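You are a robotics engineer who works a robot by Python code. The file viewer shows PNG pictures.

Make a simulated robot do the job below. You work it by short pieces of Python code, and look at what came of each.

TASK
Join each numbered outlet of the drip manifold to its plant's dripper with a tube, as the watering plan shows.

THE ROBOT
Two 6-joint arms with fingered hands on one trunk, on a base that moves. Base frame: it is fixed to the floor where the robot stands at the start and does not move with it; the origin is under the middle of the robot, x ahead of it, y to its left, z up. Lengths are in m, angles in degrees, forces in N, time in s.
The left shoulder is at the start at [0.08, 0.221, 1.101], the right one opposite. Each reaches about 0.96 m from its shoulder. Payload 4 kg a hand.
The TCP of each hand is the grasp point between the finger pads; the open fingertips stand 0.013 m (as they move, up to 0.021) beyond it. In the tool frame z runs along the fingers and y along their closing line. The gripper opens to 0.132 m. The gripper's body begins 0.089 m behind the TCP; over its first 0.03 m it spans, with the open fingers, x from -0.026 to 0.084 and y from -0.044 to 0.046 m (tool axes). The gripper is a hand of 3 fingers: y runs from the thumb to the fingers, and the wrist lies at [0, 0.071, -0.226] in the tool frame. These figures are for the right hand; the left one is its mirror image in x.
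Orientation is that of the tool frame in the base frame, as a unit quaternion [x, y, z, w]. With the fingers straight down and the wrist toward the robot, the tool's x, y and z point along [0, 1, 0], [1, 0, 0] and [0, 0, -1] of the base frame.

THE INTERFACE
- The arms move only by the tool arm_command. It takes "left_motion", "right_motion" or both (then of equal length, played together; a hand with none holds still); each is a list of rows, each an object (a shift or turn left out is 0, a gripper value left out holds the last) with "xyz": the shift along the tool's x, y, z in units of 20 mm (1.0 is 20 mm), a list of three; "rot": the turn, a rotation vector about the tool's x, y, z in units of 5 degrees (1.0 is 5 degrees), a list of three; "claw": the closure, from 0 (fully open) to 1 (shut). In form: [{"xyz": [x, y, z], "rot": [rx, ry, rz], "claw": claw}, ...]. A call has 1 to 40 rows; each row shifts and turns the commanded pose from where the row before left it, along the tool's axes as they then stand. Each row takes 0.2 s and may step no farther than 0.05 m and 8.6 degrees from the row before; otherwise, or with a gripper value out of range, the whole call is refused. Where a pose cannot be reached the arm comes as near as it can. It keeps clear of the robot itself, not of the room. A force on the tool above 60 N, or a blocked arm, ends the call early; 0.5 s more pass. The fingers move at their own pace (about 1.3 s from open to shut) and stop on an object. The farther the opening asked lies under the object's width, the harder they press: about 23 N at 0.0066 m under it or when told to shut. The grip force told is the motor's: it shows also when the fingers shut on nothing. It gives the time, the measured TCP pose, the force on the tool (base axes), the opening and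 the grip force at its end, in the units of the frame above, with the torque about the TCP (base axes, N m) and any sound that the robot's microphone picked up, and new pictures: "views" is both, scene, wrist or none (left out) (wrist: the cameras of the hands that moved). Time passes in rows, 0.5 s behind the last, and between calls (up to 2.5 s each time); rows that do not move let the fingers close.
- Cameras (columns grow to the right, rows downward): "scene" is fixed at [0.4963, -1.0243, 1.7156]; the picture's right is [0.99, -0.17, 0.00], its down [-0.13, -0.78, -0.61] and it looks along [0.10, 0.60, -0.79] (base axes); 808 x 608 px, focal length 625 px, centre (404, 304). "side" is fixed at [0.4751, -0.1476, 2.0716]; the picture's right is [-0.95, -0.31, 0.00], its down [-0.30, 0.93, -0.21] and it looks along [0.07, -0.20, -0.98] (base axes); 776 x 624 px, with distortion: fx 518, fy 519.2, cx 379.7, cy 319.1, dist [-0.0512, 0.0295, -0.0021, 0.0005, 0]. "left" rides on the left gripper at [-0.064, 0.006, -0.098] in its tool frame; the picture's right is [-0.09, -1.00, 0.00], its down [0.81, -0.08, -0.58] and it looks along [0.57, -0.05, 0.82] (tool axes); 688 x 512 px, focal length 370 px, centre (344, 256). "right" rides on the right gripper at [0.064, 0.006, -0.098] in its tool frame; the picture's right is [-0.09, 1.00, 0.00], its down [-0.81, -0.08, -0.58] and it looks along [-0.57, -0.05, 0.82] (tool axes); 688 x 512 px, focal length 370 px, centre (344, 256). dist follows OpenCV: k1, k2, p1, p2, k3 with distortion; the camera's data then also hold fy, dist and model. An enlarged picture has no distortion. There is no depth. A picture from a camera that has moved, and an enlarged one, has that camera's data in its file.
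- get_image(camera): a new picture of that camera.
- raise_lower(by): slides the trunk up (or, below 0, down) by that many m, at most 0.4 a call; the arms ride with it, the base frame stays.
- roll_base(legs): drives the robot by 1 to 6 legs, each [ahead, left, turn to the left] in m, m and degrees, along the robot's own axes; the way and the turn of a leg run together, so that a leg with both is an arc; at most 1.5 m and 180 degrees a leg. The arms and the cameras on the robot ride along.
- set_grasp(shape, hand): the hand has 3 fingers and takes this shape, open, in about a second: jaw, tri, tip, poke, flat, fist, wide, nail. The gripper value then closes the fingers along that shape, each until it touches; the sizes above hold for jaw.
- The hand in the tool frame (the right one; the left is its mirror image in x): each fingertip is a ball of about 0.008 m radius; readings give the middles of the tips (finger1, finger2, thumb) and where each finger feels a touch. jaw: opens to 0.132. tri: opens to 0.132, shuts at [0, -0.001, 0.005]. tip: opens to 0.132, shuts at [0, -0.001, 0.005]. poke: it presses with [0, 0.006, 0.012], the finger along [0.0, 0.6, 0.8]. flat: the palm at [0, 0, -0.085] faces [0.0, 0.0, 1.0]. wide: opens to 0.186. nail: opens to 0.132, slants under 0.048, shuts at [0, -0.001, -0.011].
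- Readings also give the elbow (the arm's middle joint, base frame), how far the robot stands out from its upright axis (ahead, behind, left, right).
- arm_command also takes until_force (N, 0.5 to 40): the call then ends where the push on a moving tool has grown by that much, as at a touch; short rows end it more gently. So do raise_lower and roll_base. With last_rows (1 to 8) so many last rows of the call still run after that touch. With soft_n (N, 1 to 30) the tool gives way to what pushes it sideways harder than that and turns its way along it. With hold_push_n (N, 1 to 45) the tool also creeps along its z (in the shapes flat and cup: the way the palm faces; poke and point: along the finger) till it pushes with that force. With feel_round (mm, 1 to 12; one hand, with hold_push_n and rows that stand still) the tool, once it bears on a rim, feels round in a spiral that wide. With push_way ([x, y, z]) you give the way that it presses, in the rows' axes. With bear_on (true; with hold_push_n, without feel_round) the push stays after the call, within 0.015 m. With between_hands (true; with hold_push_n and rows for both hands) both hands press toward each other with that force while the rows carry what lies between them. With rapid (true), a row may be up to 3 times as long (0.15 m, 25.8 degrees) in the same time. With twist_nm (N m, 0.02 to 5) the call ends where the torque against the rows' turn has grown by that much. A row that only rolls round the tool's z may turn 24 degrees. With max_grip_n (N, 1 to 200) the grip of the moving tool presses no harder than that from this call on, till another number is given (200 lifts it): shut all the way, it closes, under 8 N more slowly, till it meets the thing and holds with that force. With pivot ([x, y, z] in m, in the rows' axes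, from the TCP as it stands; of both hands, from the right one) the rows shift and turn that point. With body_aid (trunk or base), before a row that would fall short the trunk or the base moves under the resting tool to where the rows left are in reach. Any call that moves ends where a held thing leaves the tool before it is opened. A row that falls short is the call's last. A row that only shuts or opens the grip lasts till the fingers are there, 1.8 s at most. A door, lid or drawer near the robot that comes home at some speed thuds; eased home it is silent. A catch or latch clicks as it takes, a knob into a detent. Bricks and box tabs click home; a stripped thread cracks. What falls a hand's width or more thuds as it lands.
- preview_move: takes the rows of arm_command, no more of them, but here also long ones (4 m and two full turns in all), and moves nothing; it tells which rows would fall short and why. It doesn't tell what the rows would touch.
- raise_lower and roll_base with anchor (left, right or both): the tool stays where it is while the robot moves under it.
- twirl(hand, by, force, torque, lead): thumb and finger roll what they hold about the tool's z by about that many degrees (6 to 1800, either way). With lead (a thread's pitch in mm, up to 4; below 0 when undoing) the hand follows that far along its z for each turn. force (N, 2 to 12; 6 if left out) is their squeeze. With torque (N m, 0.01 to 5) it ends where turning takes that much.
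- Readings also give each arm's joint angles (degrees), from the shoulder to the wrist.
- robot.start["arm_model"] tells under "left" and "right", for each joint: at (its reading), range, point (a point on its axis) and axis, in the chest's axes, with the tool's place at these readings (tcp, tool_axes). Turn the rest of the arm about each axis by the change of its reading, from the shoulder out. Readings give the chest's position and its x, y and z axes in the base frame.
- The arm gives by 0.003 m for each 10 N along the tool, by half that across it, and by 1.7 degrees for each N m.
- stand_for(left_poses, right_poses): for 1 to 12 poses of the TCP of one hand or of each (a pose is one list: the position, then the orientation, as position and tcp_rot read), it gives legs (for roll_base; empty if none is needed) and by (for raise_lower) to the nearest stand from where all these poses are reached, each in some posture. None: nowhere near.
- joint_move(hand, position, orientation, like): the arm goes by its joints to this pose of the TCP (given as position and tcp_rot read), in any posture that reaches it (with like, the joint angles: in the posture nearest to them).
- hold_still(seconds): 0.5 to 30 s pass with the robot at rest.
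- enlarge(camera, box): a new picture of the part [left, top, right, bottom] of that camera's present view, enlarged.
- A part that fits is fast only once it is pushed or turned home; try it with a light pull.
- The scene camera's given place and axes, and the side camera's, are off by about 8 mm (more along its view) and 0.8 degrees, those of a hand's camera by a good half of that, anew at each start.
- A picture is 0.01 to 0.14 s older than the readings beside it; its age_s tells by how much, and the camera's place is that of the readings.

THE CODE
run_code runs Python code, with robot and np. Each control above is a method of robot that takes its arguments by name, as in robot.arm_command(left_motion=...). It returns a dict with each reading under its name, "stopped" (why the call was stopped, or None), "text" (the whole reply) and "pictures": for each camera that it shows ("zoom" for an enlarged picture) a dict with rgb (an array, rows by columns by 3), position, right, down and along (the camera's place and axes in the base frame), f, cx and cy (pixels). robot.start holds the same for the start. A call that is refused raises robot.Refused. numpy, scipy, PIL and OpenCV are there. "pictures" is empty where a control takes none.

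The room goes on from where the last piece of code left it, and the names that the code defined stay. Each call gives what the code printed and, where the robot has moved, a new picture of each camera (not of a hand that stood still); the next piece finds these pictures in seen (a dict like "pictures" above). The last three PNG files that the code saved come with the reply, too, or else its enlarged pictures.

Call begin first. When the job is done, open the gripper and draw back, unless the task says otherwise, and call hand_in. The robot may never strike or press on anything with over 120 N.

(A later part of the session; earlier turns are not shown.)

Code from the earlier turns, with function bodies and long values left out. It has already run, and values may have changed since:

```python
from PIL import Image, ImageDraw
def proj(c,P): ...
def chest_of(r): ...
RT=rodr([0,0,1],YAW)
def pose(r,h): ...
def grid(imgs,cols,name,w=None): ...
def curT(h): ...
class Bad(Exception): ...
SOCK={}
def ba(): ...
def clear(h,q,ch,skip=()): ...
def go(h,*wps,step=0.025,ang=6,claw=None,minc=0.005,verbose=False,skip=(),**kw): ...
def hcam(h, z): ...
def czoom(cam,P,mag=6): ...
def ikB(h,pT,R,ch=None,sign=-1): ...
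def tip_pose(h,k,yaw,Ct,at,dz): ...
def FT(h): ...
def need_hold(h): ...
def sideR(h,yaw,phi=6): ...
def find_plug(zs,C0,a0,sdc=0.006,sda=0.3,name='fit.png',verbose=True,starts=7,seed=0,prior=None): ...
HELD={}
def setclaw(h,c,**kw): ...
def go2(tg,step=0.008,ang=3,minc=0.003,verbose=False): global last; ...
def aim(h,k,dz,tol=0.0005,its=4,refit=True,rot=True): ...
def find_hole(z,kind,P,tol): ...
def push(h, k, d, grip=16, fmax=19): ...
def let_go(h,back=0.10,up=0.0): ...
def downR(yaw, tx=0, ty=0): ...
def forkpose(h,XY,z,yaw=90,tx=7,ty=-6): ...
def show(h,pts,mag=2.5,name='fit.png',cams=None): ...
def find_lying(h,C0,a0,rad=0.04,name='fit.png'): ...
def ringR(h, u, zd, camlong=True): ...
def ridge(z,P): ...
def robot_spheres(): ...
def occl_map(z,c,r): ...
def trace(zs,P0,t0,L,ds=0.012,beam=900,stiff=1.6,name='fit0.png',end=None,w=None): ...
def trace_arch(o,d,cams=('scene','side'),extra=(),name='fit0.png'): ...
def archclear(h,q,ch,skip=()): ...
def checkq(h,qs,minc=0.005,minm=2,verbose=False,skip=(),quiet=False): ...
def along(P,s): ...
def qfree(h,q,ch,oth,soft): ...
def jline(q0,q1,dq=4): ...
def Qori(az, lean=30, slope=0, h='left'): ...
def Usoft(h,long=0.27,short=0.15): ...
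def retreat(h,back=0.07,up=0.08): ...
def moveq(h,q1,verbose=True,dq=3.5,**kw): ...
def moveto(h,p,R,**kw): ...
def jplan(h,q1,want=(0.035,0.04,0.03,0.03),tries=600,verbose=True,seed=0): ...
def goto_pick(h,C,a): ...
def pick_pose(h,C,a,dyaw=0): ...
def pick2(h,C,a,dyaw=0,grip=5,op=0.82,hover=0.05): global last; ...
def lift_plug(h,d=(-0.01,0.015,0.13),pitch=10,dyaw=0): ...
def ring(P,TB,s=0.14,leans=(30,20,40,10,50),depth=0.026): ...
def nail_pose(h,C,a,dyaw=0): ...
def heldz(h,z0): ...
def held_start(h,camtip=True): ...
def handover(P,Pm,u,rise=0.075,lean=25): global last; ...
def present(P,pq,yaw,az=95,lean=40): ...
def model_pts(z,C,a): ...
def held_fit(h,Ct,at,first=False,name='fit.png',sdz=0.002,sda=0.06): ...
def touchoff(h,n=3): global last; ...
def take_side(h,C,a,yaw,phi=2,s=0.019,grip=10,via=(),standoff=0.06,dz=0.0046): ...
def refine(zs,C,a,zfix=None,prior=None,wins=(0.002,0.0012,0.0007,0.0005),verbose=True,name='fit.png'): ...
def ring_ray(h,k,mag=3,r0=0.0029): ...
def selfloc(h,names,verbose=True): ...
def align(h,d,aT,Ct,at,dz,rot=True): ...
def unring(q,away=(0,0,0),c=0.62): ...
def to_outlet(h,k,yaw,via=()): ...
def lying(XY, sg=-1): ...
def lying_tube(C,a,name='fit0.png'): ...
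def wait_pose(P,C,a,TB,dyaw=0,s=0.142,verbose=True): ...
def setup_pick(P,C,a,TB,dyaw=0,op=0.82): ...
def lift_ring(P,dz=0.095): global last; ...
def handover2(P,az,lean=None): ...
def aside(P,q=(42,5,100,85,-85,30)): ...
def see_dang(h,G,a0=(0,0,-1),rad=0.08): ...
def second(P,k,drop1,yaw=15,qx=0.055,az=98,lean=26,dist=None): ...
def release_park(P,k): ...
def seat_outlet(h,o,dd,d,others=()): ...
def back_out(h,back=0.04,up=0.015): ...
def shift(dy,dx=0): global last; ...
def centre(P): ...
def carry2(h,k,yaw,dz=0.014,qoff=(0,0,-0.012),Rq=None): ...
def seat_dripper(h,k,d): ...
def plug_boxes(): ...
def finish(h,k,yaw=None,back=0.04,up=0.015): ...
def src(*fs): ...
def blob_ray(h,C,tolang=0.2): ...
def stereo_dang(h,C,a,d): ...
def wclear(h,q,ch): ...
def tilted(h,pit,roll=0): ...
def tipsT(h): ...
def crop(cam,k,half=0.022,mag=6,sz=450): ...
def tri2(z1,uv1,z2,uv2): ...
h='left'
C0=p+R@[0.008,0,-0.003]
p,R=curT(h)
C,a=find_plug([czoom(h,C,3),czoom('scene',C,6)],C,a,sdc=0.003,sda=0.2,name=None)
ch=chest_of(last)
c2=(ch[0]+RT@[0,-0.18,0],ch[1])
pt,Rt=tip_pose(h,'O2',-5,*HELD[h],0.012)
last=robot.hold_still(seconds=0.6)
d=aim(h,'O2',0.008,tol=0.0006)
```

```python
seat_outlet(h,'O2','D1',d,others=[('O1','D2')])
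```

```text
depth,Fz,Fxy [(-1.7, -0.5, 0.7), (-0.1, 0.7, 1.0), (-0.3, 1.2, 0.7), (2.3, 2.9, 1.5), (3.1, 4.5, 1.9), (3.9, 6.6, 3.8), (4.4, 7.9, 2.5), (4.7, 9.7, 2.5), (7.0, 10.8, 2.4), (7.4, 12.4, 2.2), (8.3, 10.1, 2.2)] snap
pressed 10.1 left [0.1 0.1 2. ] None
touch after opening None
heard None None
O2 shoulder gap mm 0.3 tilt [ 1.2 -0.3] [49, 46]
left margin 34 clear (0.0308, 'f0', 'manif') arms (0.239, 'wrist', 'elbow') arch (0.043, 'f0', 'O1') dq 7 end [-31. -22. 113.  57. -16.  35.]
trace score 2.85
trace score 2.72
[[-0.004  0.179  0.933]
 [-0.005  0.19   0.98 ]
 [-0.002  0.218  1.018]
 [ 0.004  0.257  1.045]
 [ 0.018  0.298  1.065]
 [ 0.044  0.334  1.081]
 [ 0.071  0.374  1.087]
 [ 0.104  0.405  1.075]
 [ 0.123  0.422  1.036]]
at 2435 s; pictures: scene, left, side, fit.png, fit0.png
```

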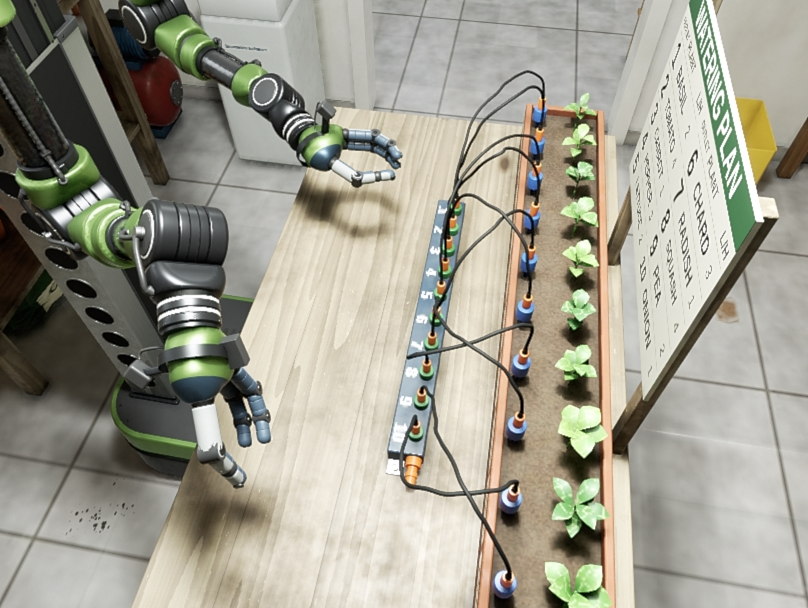

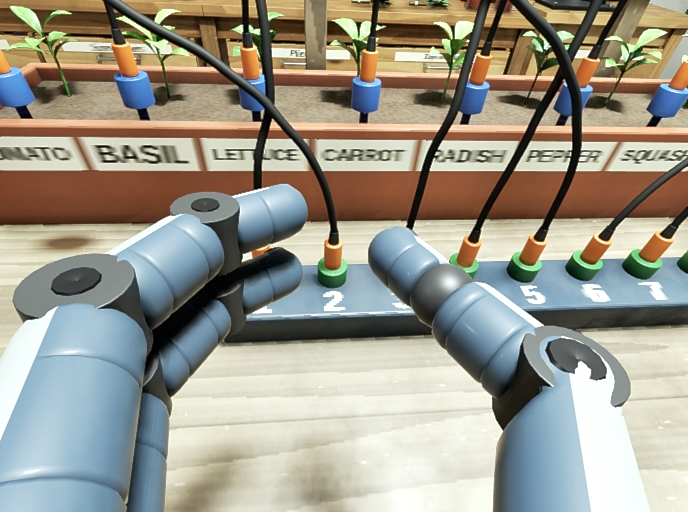

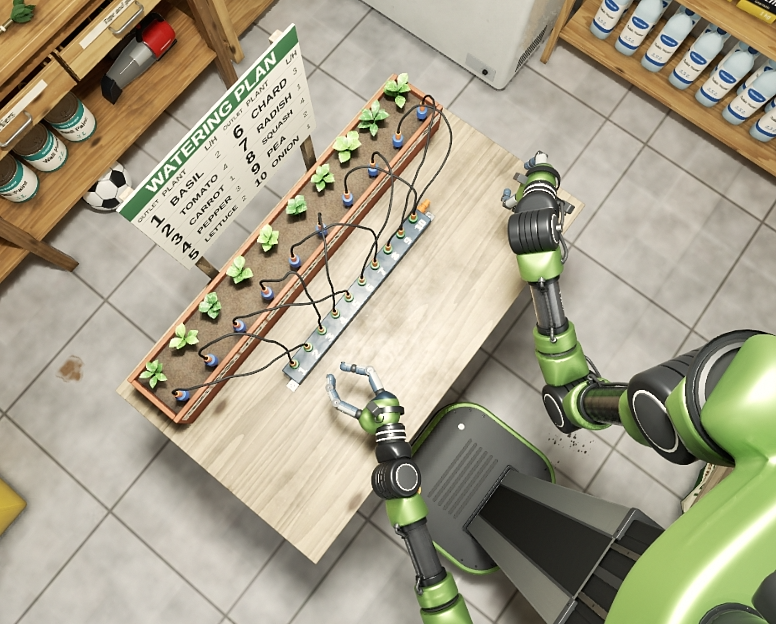

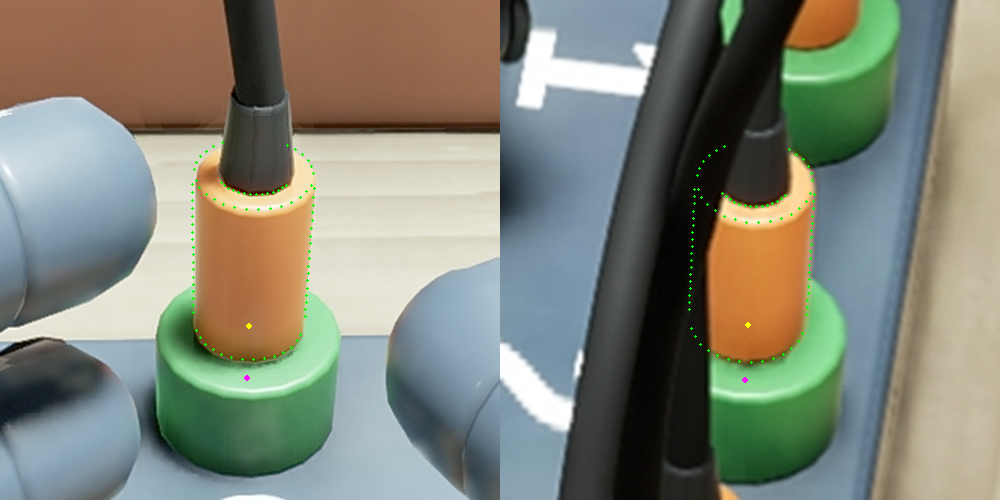

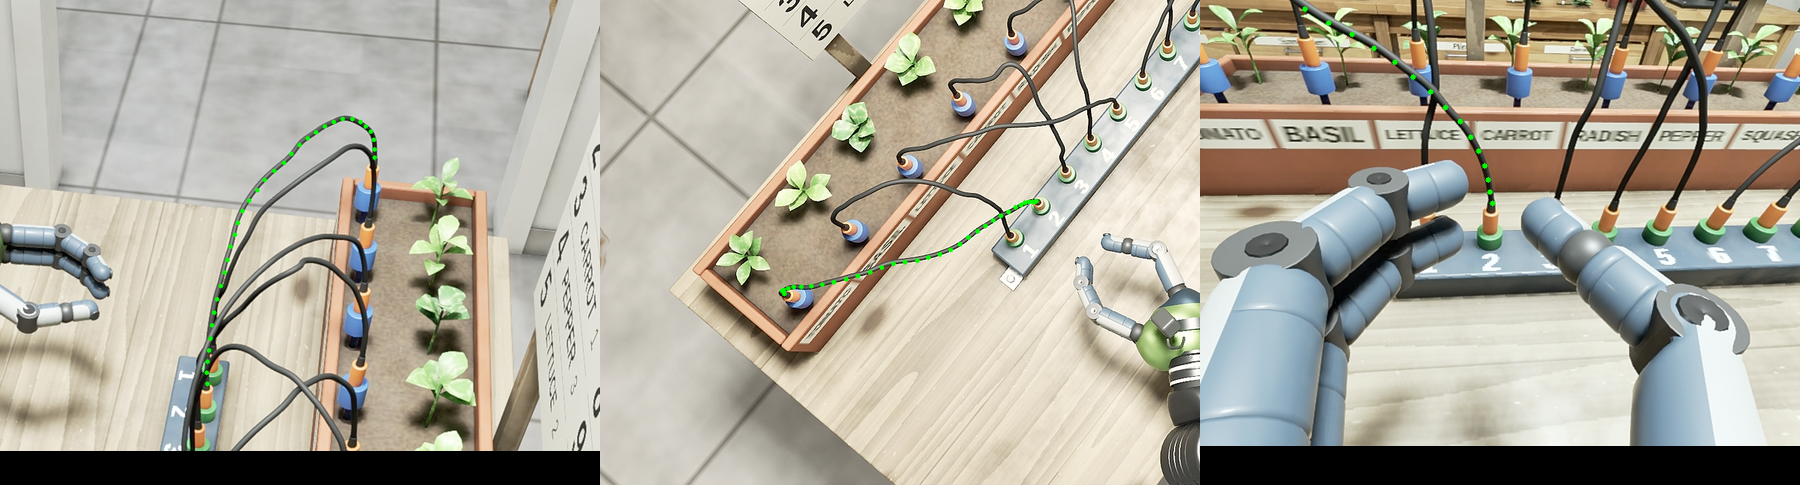

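```python
p,R=curT(h);go(h,(np.array([-0.10,0.30,1.01]),sideR(h,-8,6)),verbose=True)
setclaw(h,0.0,max_grip_n=200);setclaw('right',0.0,max_grip_n=200);last=robot.hold_still(seconds=1)
def inview(h,k,m=25):
    c=hcam(h,dict(f=369.9,cx=344.,cy=256.));uv=proj(c,SOCK[k]+[0,0,0.006]);return m<uv[0]<688-m and m<uv[1]<512-m
def lab(im,t):
    I=Image.fromarray(im);dr=ImageDraw.Draw(I);dr.rectangle([0,0,40,16],fill=(255,255,255));dr.text((3,2),t,fill=(0,0,0));return np.array(I)
CR={}
for k in ('O1','O2','O3','D1','D2','D3'):
    if inview(h,k): CR[k]=lab(crop(h,k,half=0.026,mag=4,sz=320),k)
grid(list(CR.values()),3,'fit.png',w=320)
```

```text
left margin 34 clear (0.0986, 'wrist', 'table') arms (0.27, 'wrist', 'elbow') arch (0.091, 'f0', 'O2') dq 15 end [  0. -24. 111.  87. -48.   3.]
at 2440 s; pictures: scene, right, left, side, fit.png
```

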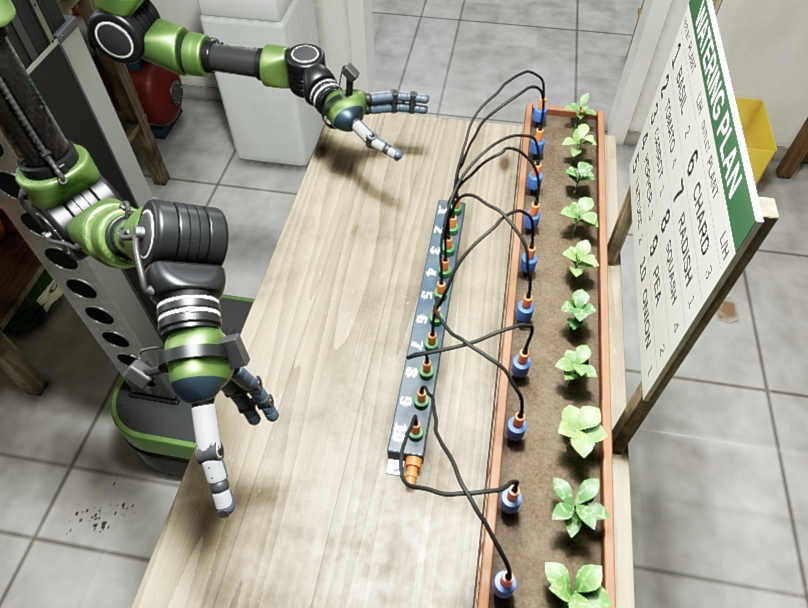

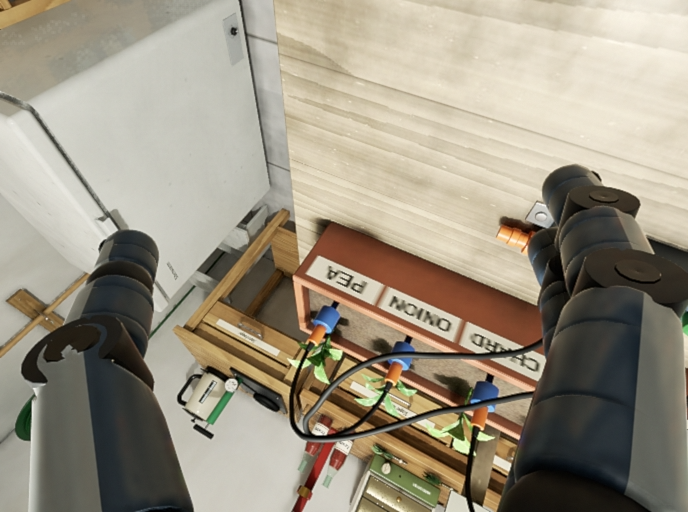

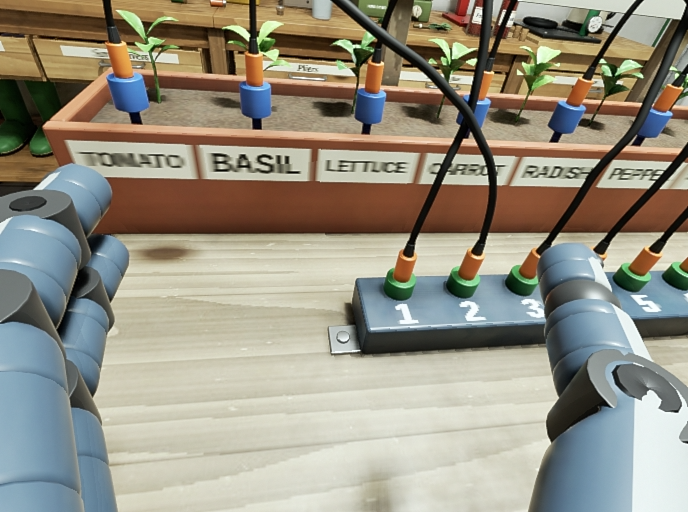

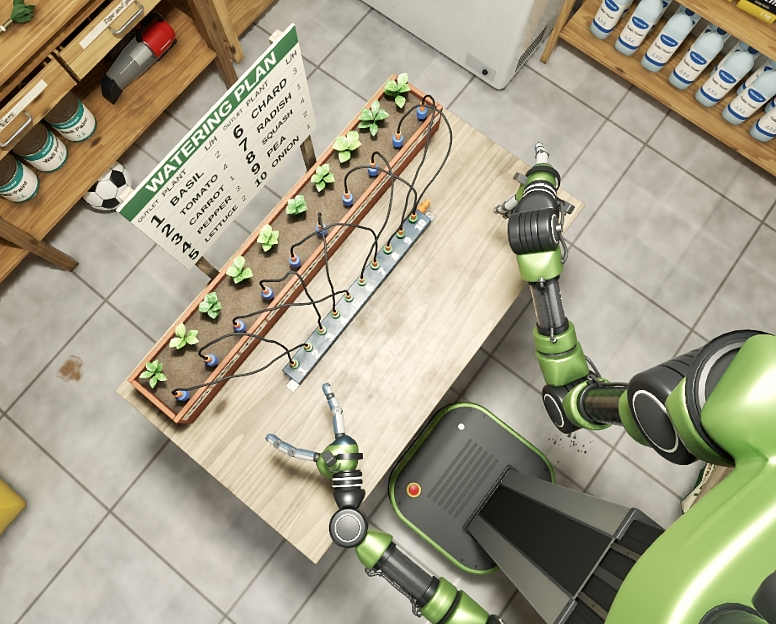

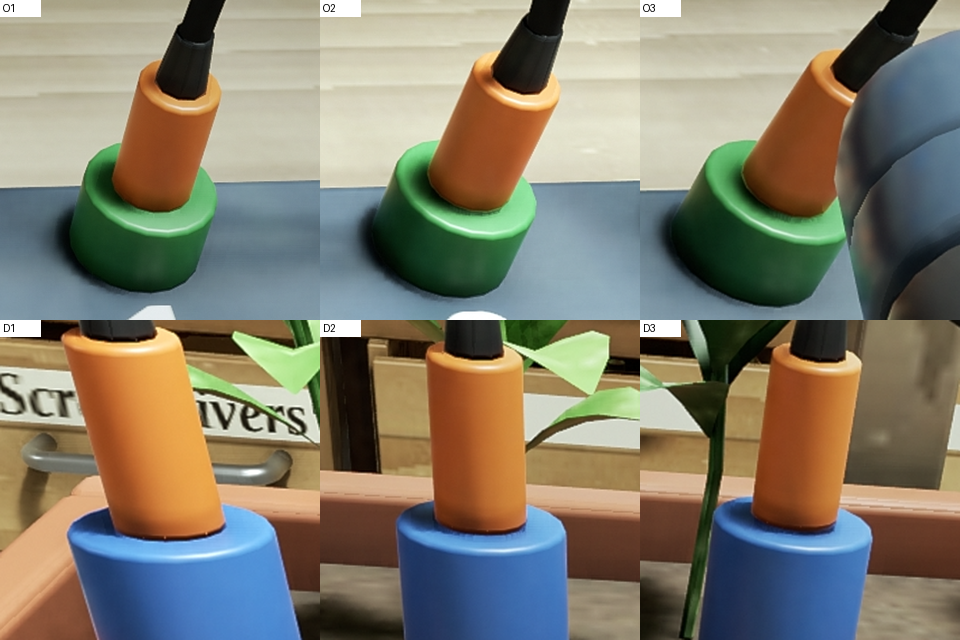

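```python
shift(-0.22);CR2={}
for k in ('O3','O4','O5','O6','D4','D5','D6'):
    if inview('left',k): CR2[k]=lab(crop('left',k,half=0.026,mag=4,sz=320),k)
moveto('right',np.array([-0.10,-0.22,1.01]),sideR('right',8,6));last=robot.hold_still(seconds=1)
for k in ('O7','O8','O9','O10','D7','D8','D9','D10'):
    if inview('right',k): CR2[k]=lab(crop('right',k,half=0.026,mag=4,sz=320),k)
print(list(CR2));grid(list(CR2.values()),5,'fit.png',w=320)
```

```text
None None chest [-0.616 -0.044  1.449] [0.0471, -0.2667, -20.2]
right vias 0 rows 46 end [ 14. -22. 109.  86. -63.   3.] [[-0.16, -0.57, 1.07], [-0.08, -0.42, 1.03], [-0.06, -0.3, 1.04], [-0.07, -0.25, 1.05], [-0.1, -0.22, 1.01], [-0.1, -0.22, 1.01]]
['O3', 'O4', 'O5', 'O6', 'D4', 'D5', 'D6', 'O7', 'O8', 'O9', 'O10', 'D7', 'D8', 'D9', 'D10']
at 2455 s; pictures: scene, right, left, side, fit.png
```

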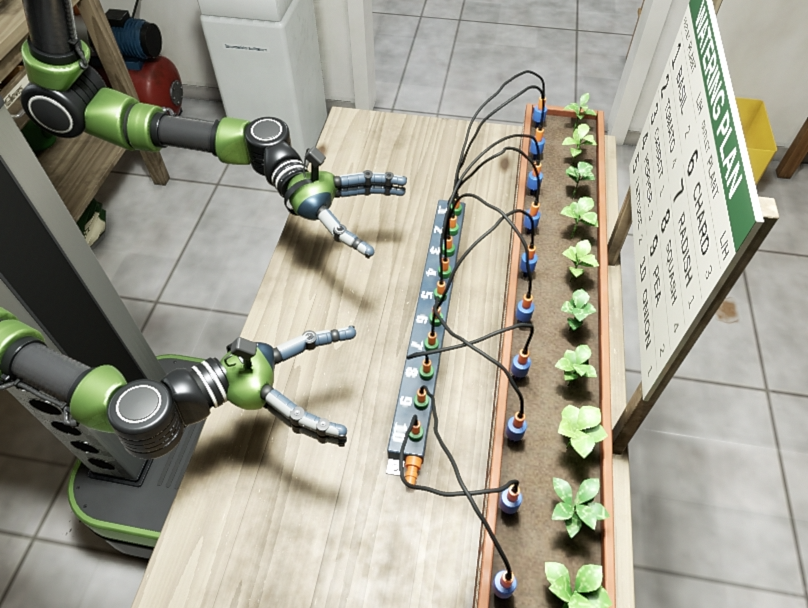

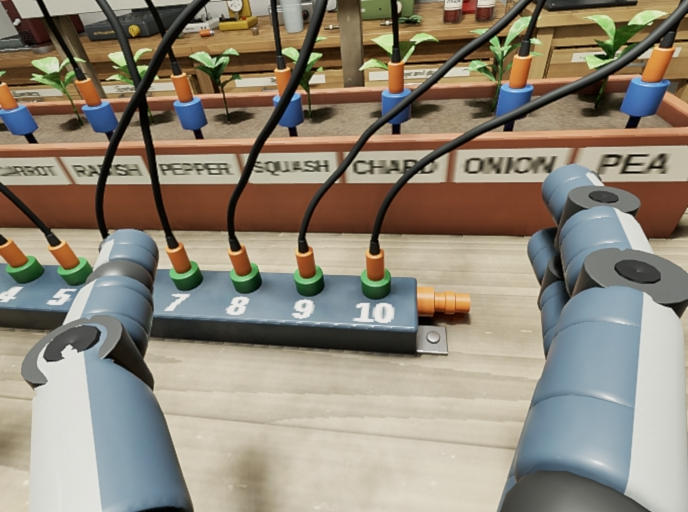

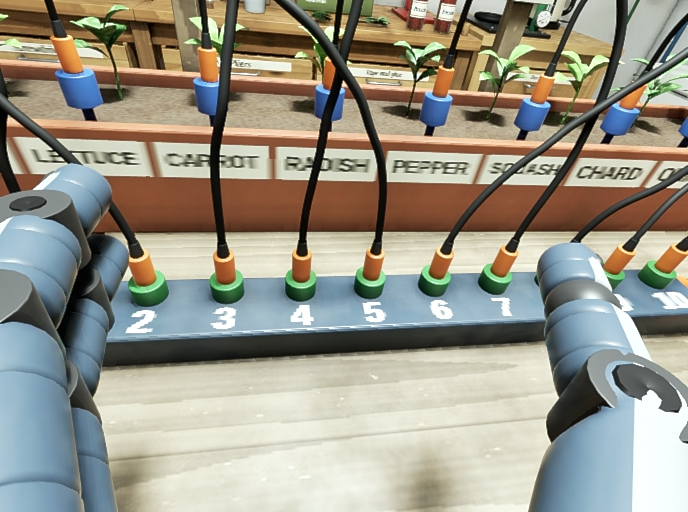

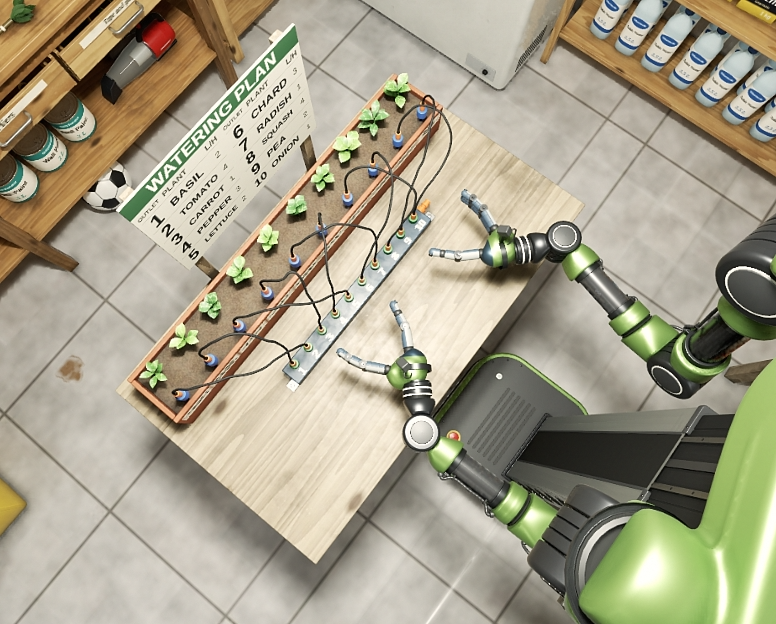

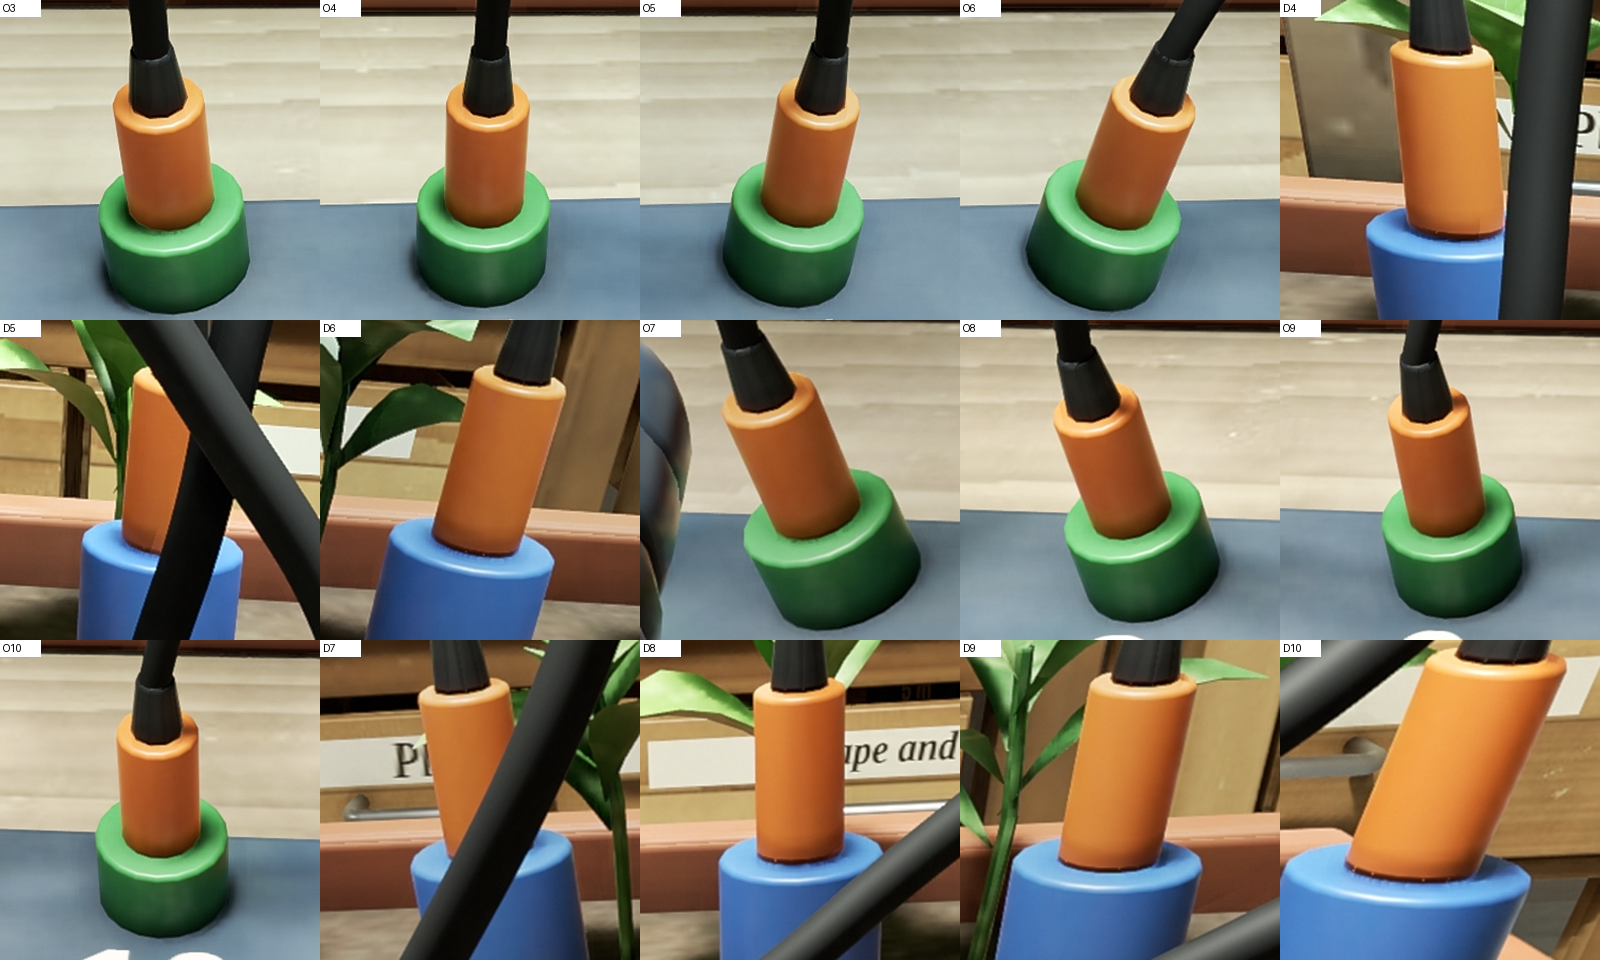

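```python
ims=[lab(crop('right','D5',half=0.03,mag=4,sz=320),'D5'),lab(crop('left','D7',half=0.03,mag=4,sz=320),'D7')]
last=robot.raise_lower(by=0.10);last=robot.hold_still(seconds=0.5);shift(0,-0.12);last=robot.hold_still(seconds=5);print(last.get('heard'),curT('left')[0],curT('right')[0],last['left_finger_gap'],last['right_finger_gap'])
grid(ims,2,'fit0.png',w=320)
a1=robot.enlarge(camera='side',box=[110,170,400,430])['pictures']['zoom']['rgb'];a2=robot.enlarge(camera='side',box=[250,60,510,290])['pictures']['zoom']['rgb'];a3=robot.enlarge(camera='side',box=[105,20,325,285])['pictures']['zoom']['rgb']
Image.fromarray(np.asarray(a3,np.uint8)).rotate(-42,expand=True,resample=Image.BICUBIC).save('plan.png');grid([a1,a2],2,'fit.png',w=800)
```

```text
None None chest [-0.735 -0.041  1.549] [-0.0666, -0.2235, -20.1]
None [-0.2283  0.0794  1.1107] [-0.2222 -0.2187  1.1105] 0.1316 0.132
at 2466 s; pictures: scene, right, left, side, fit0.png, plan.png, fit.png
```

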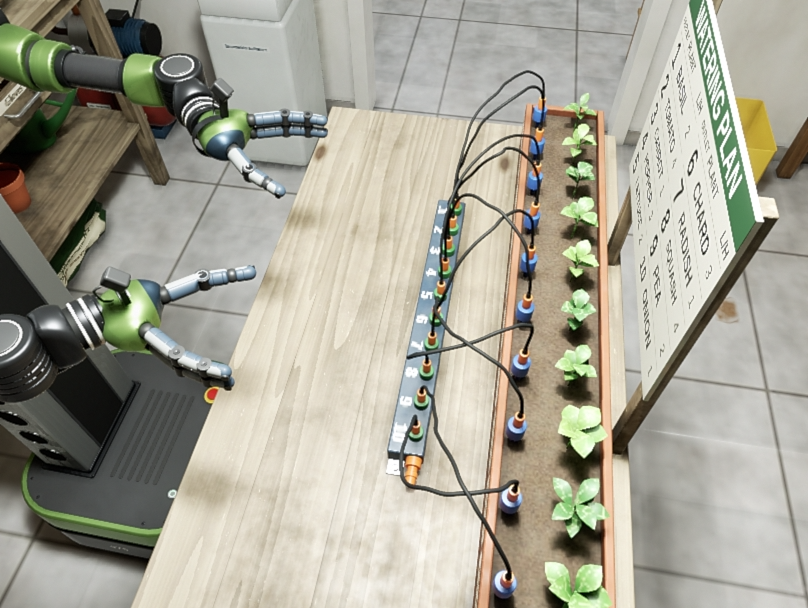

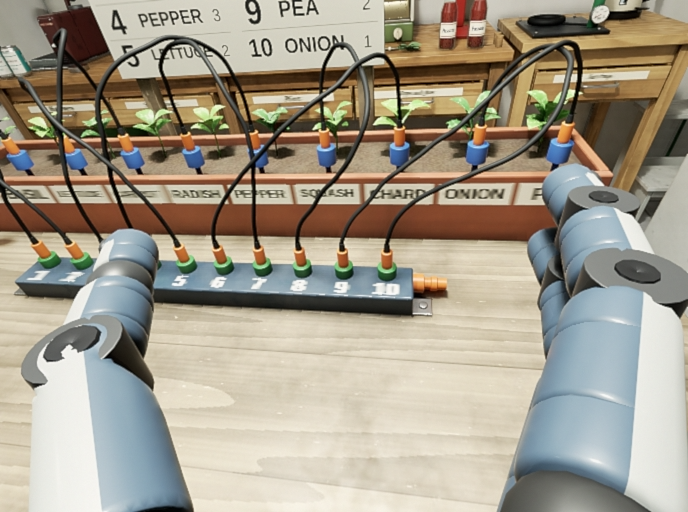

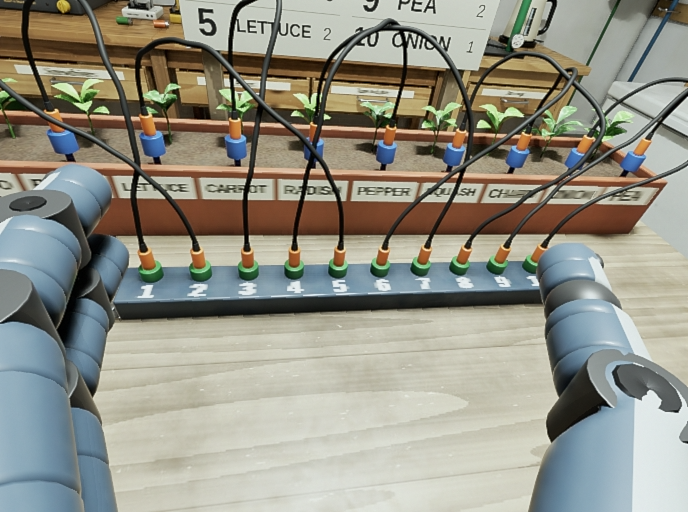

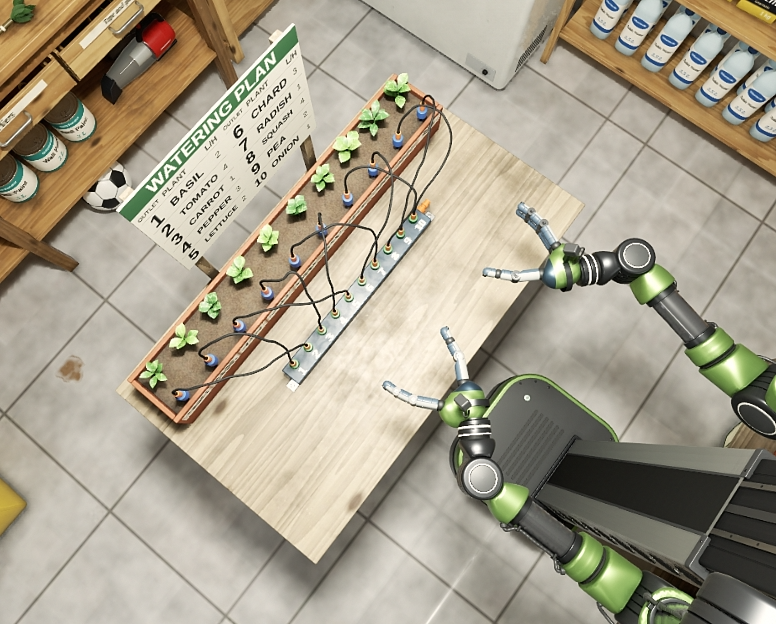

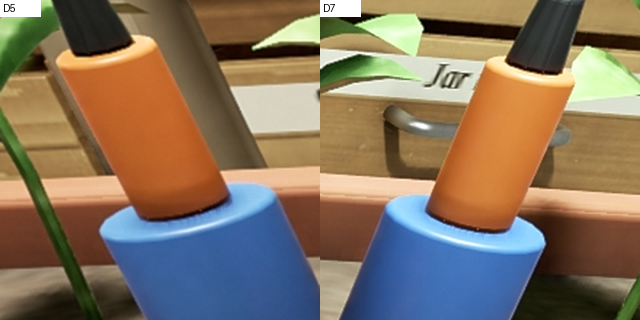

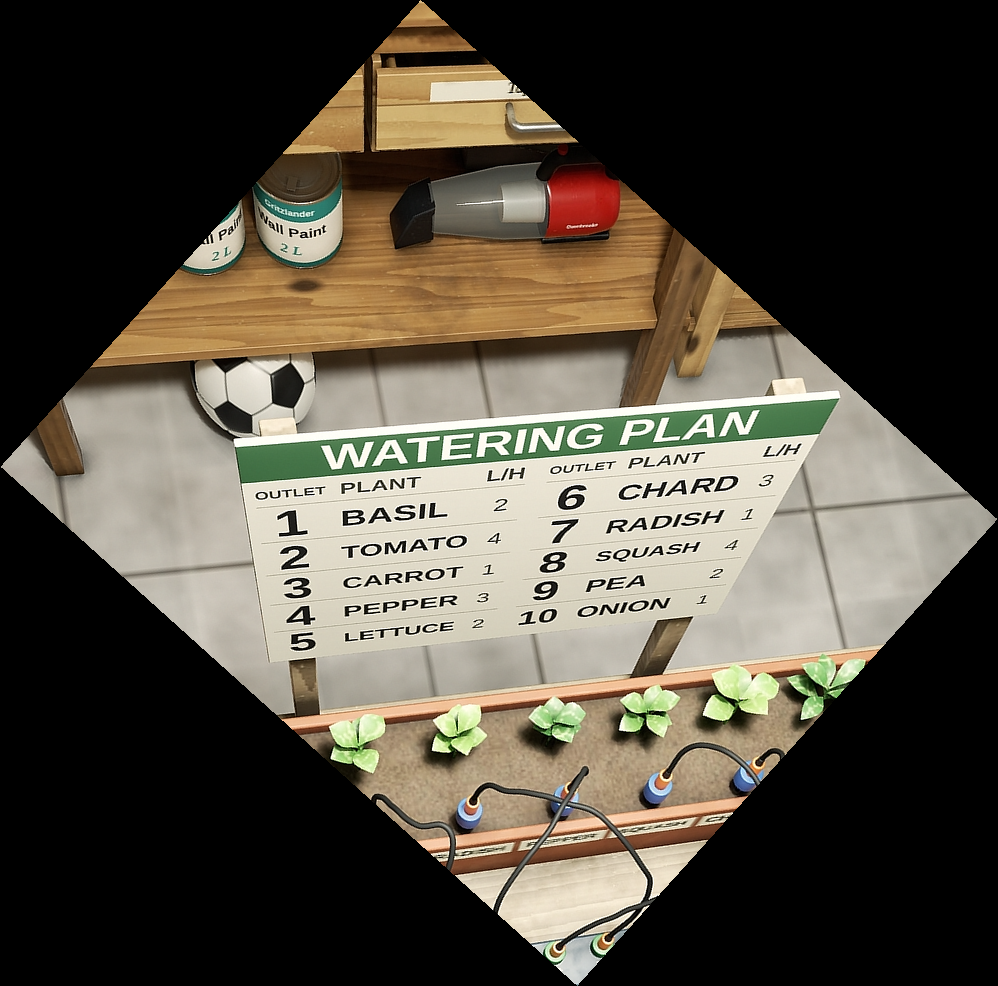

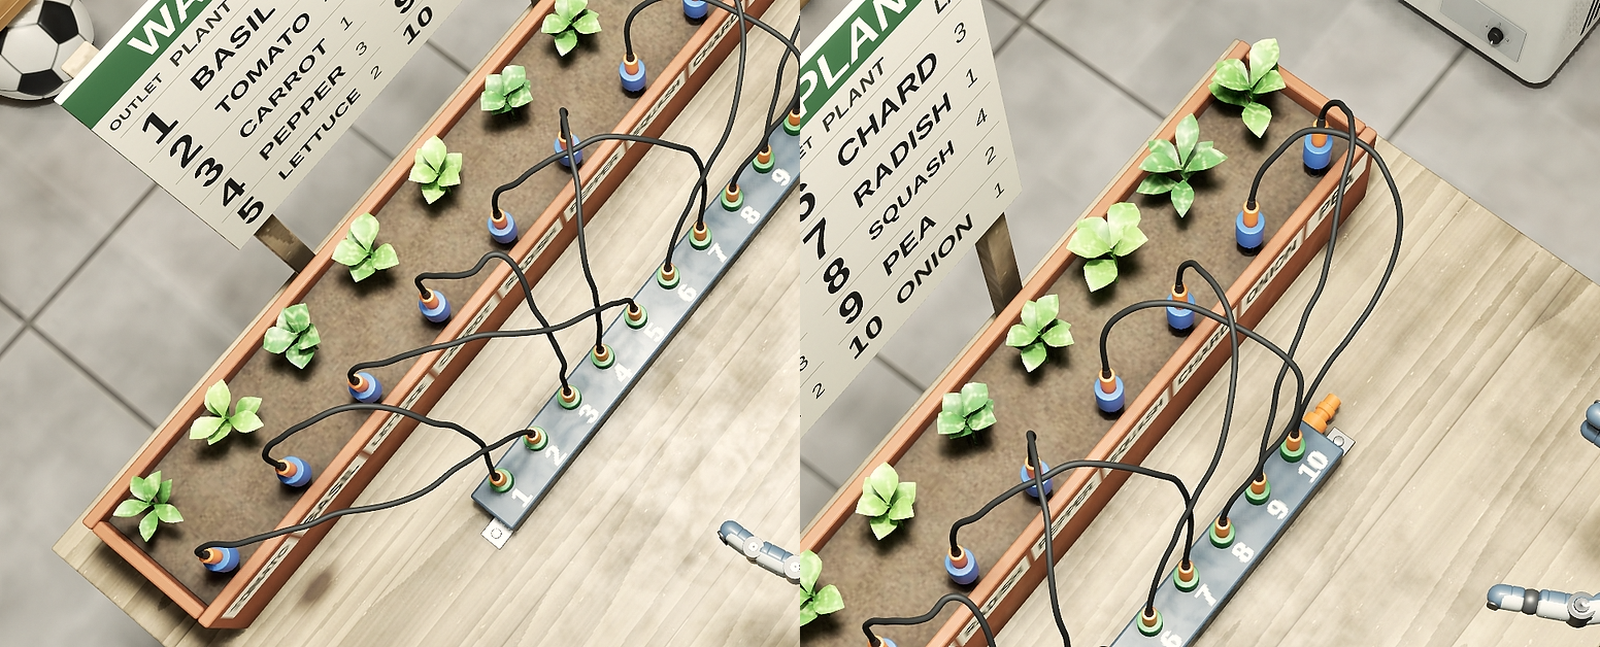

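Request:
hand_in()

```text
Handed in.
```

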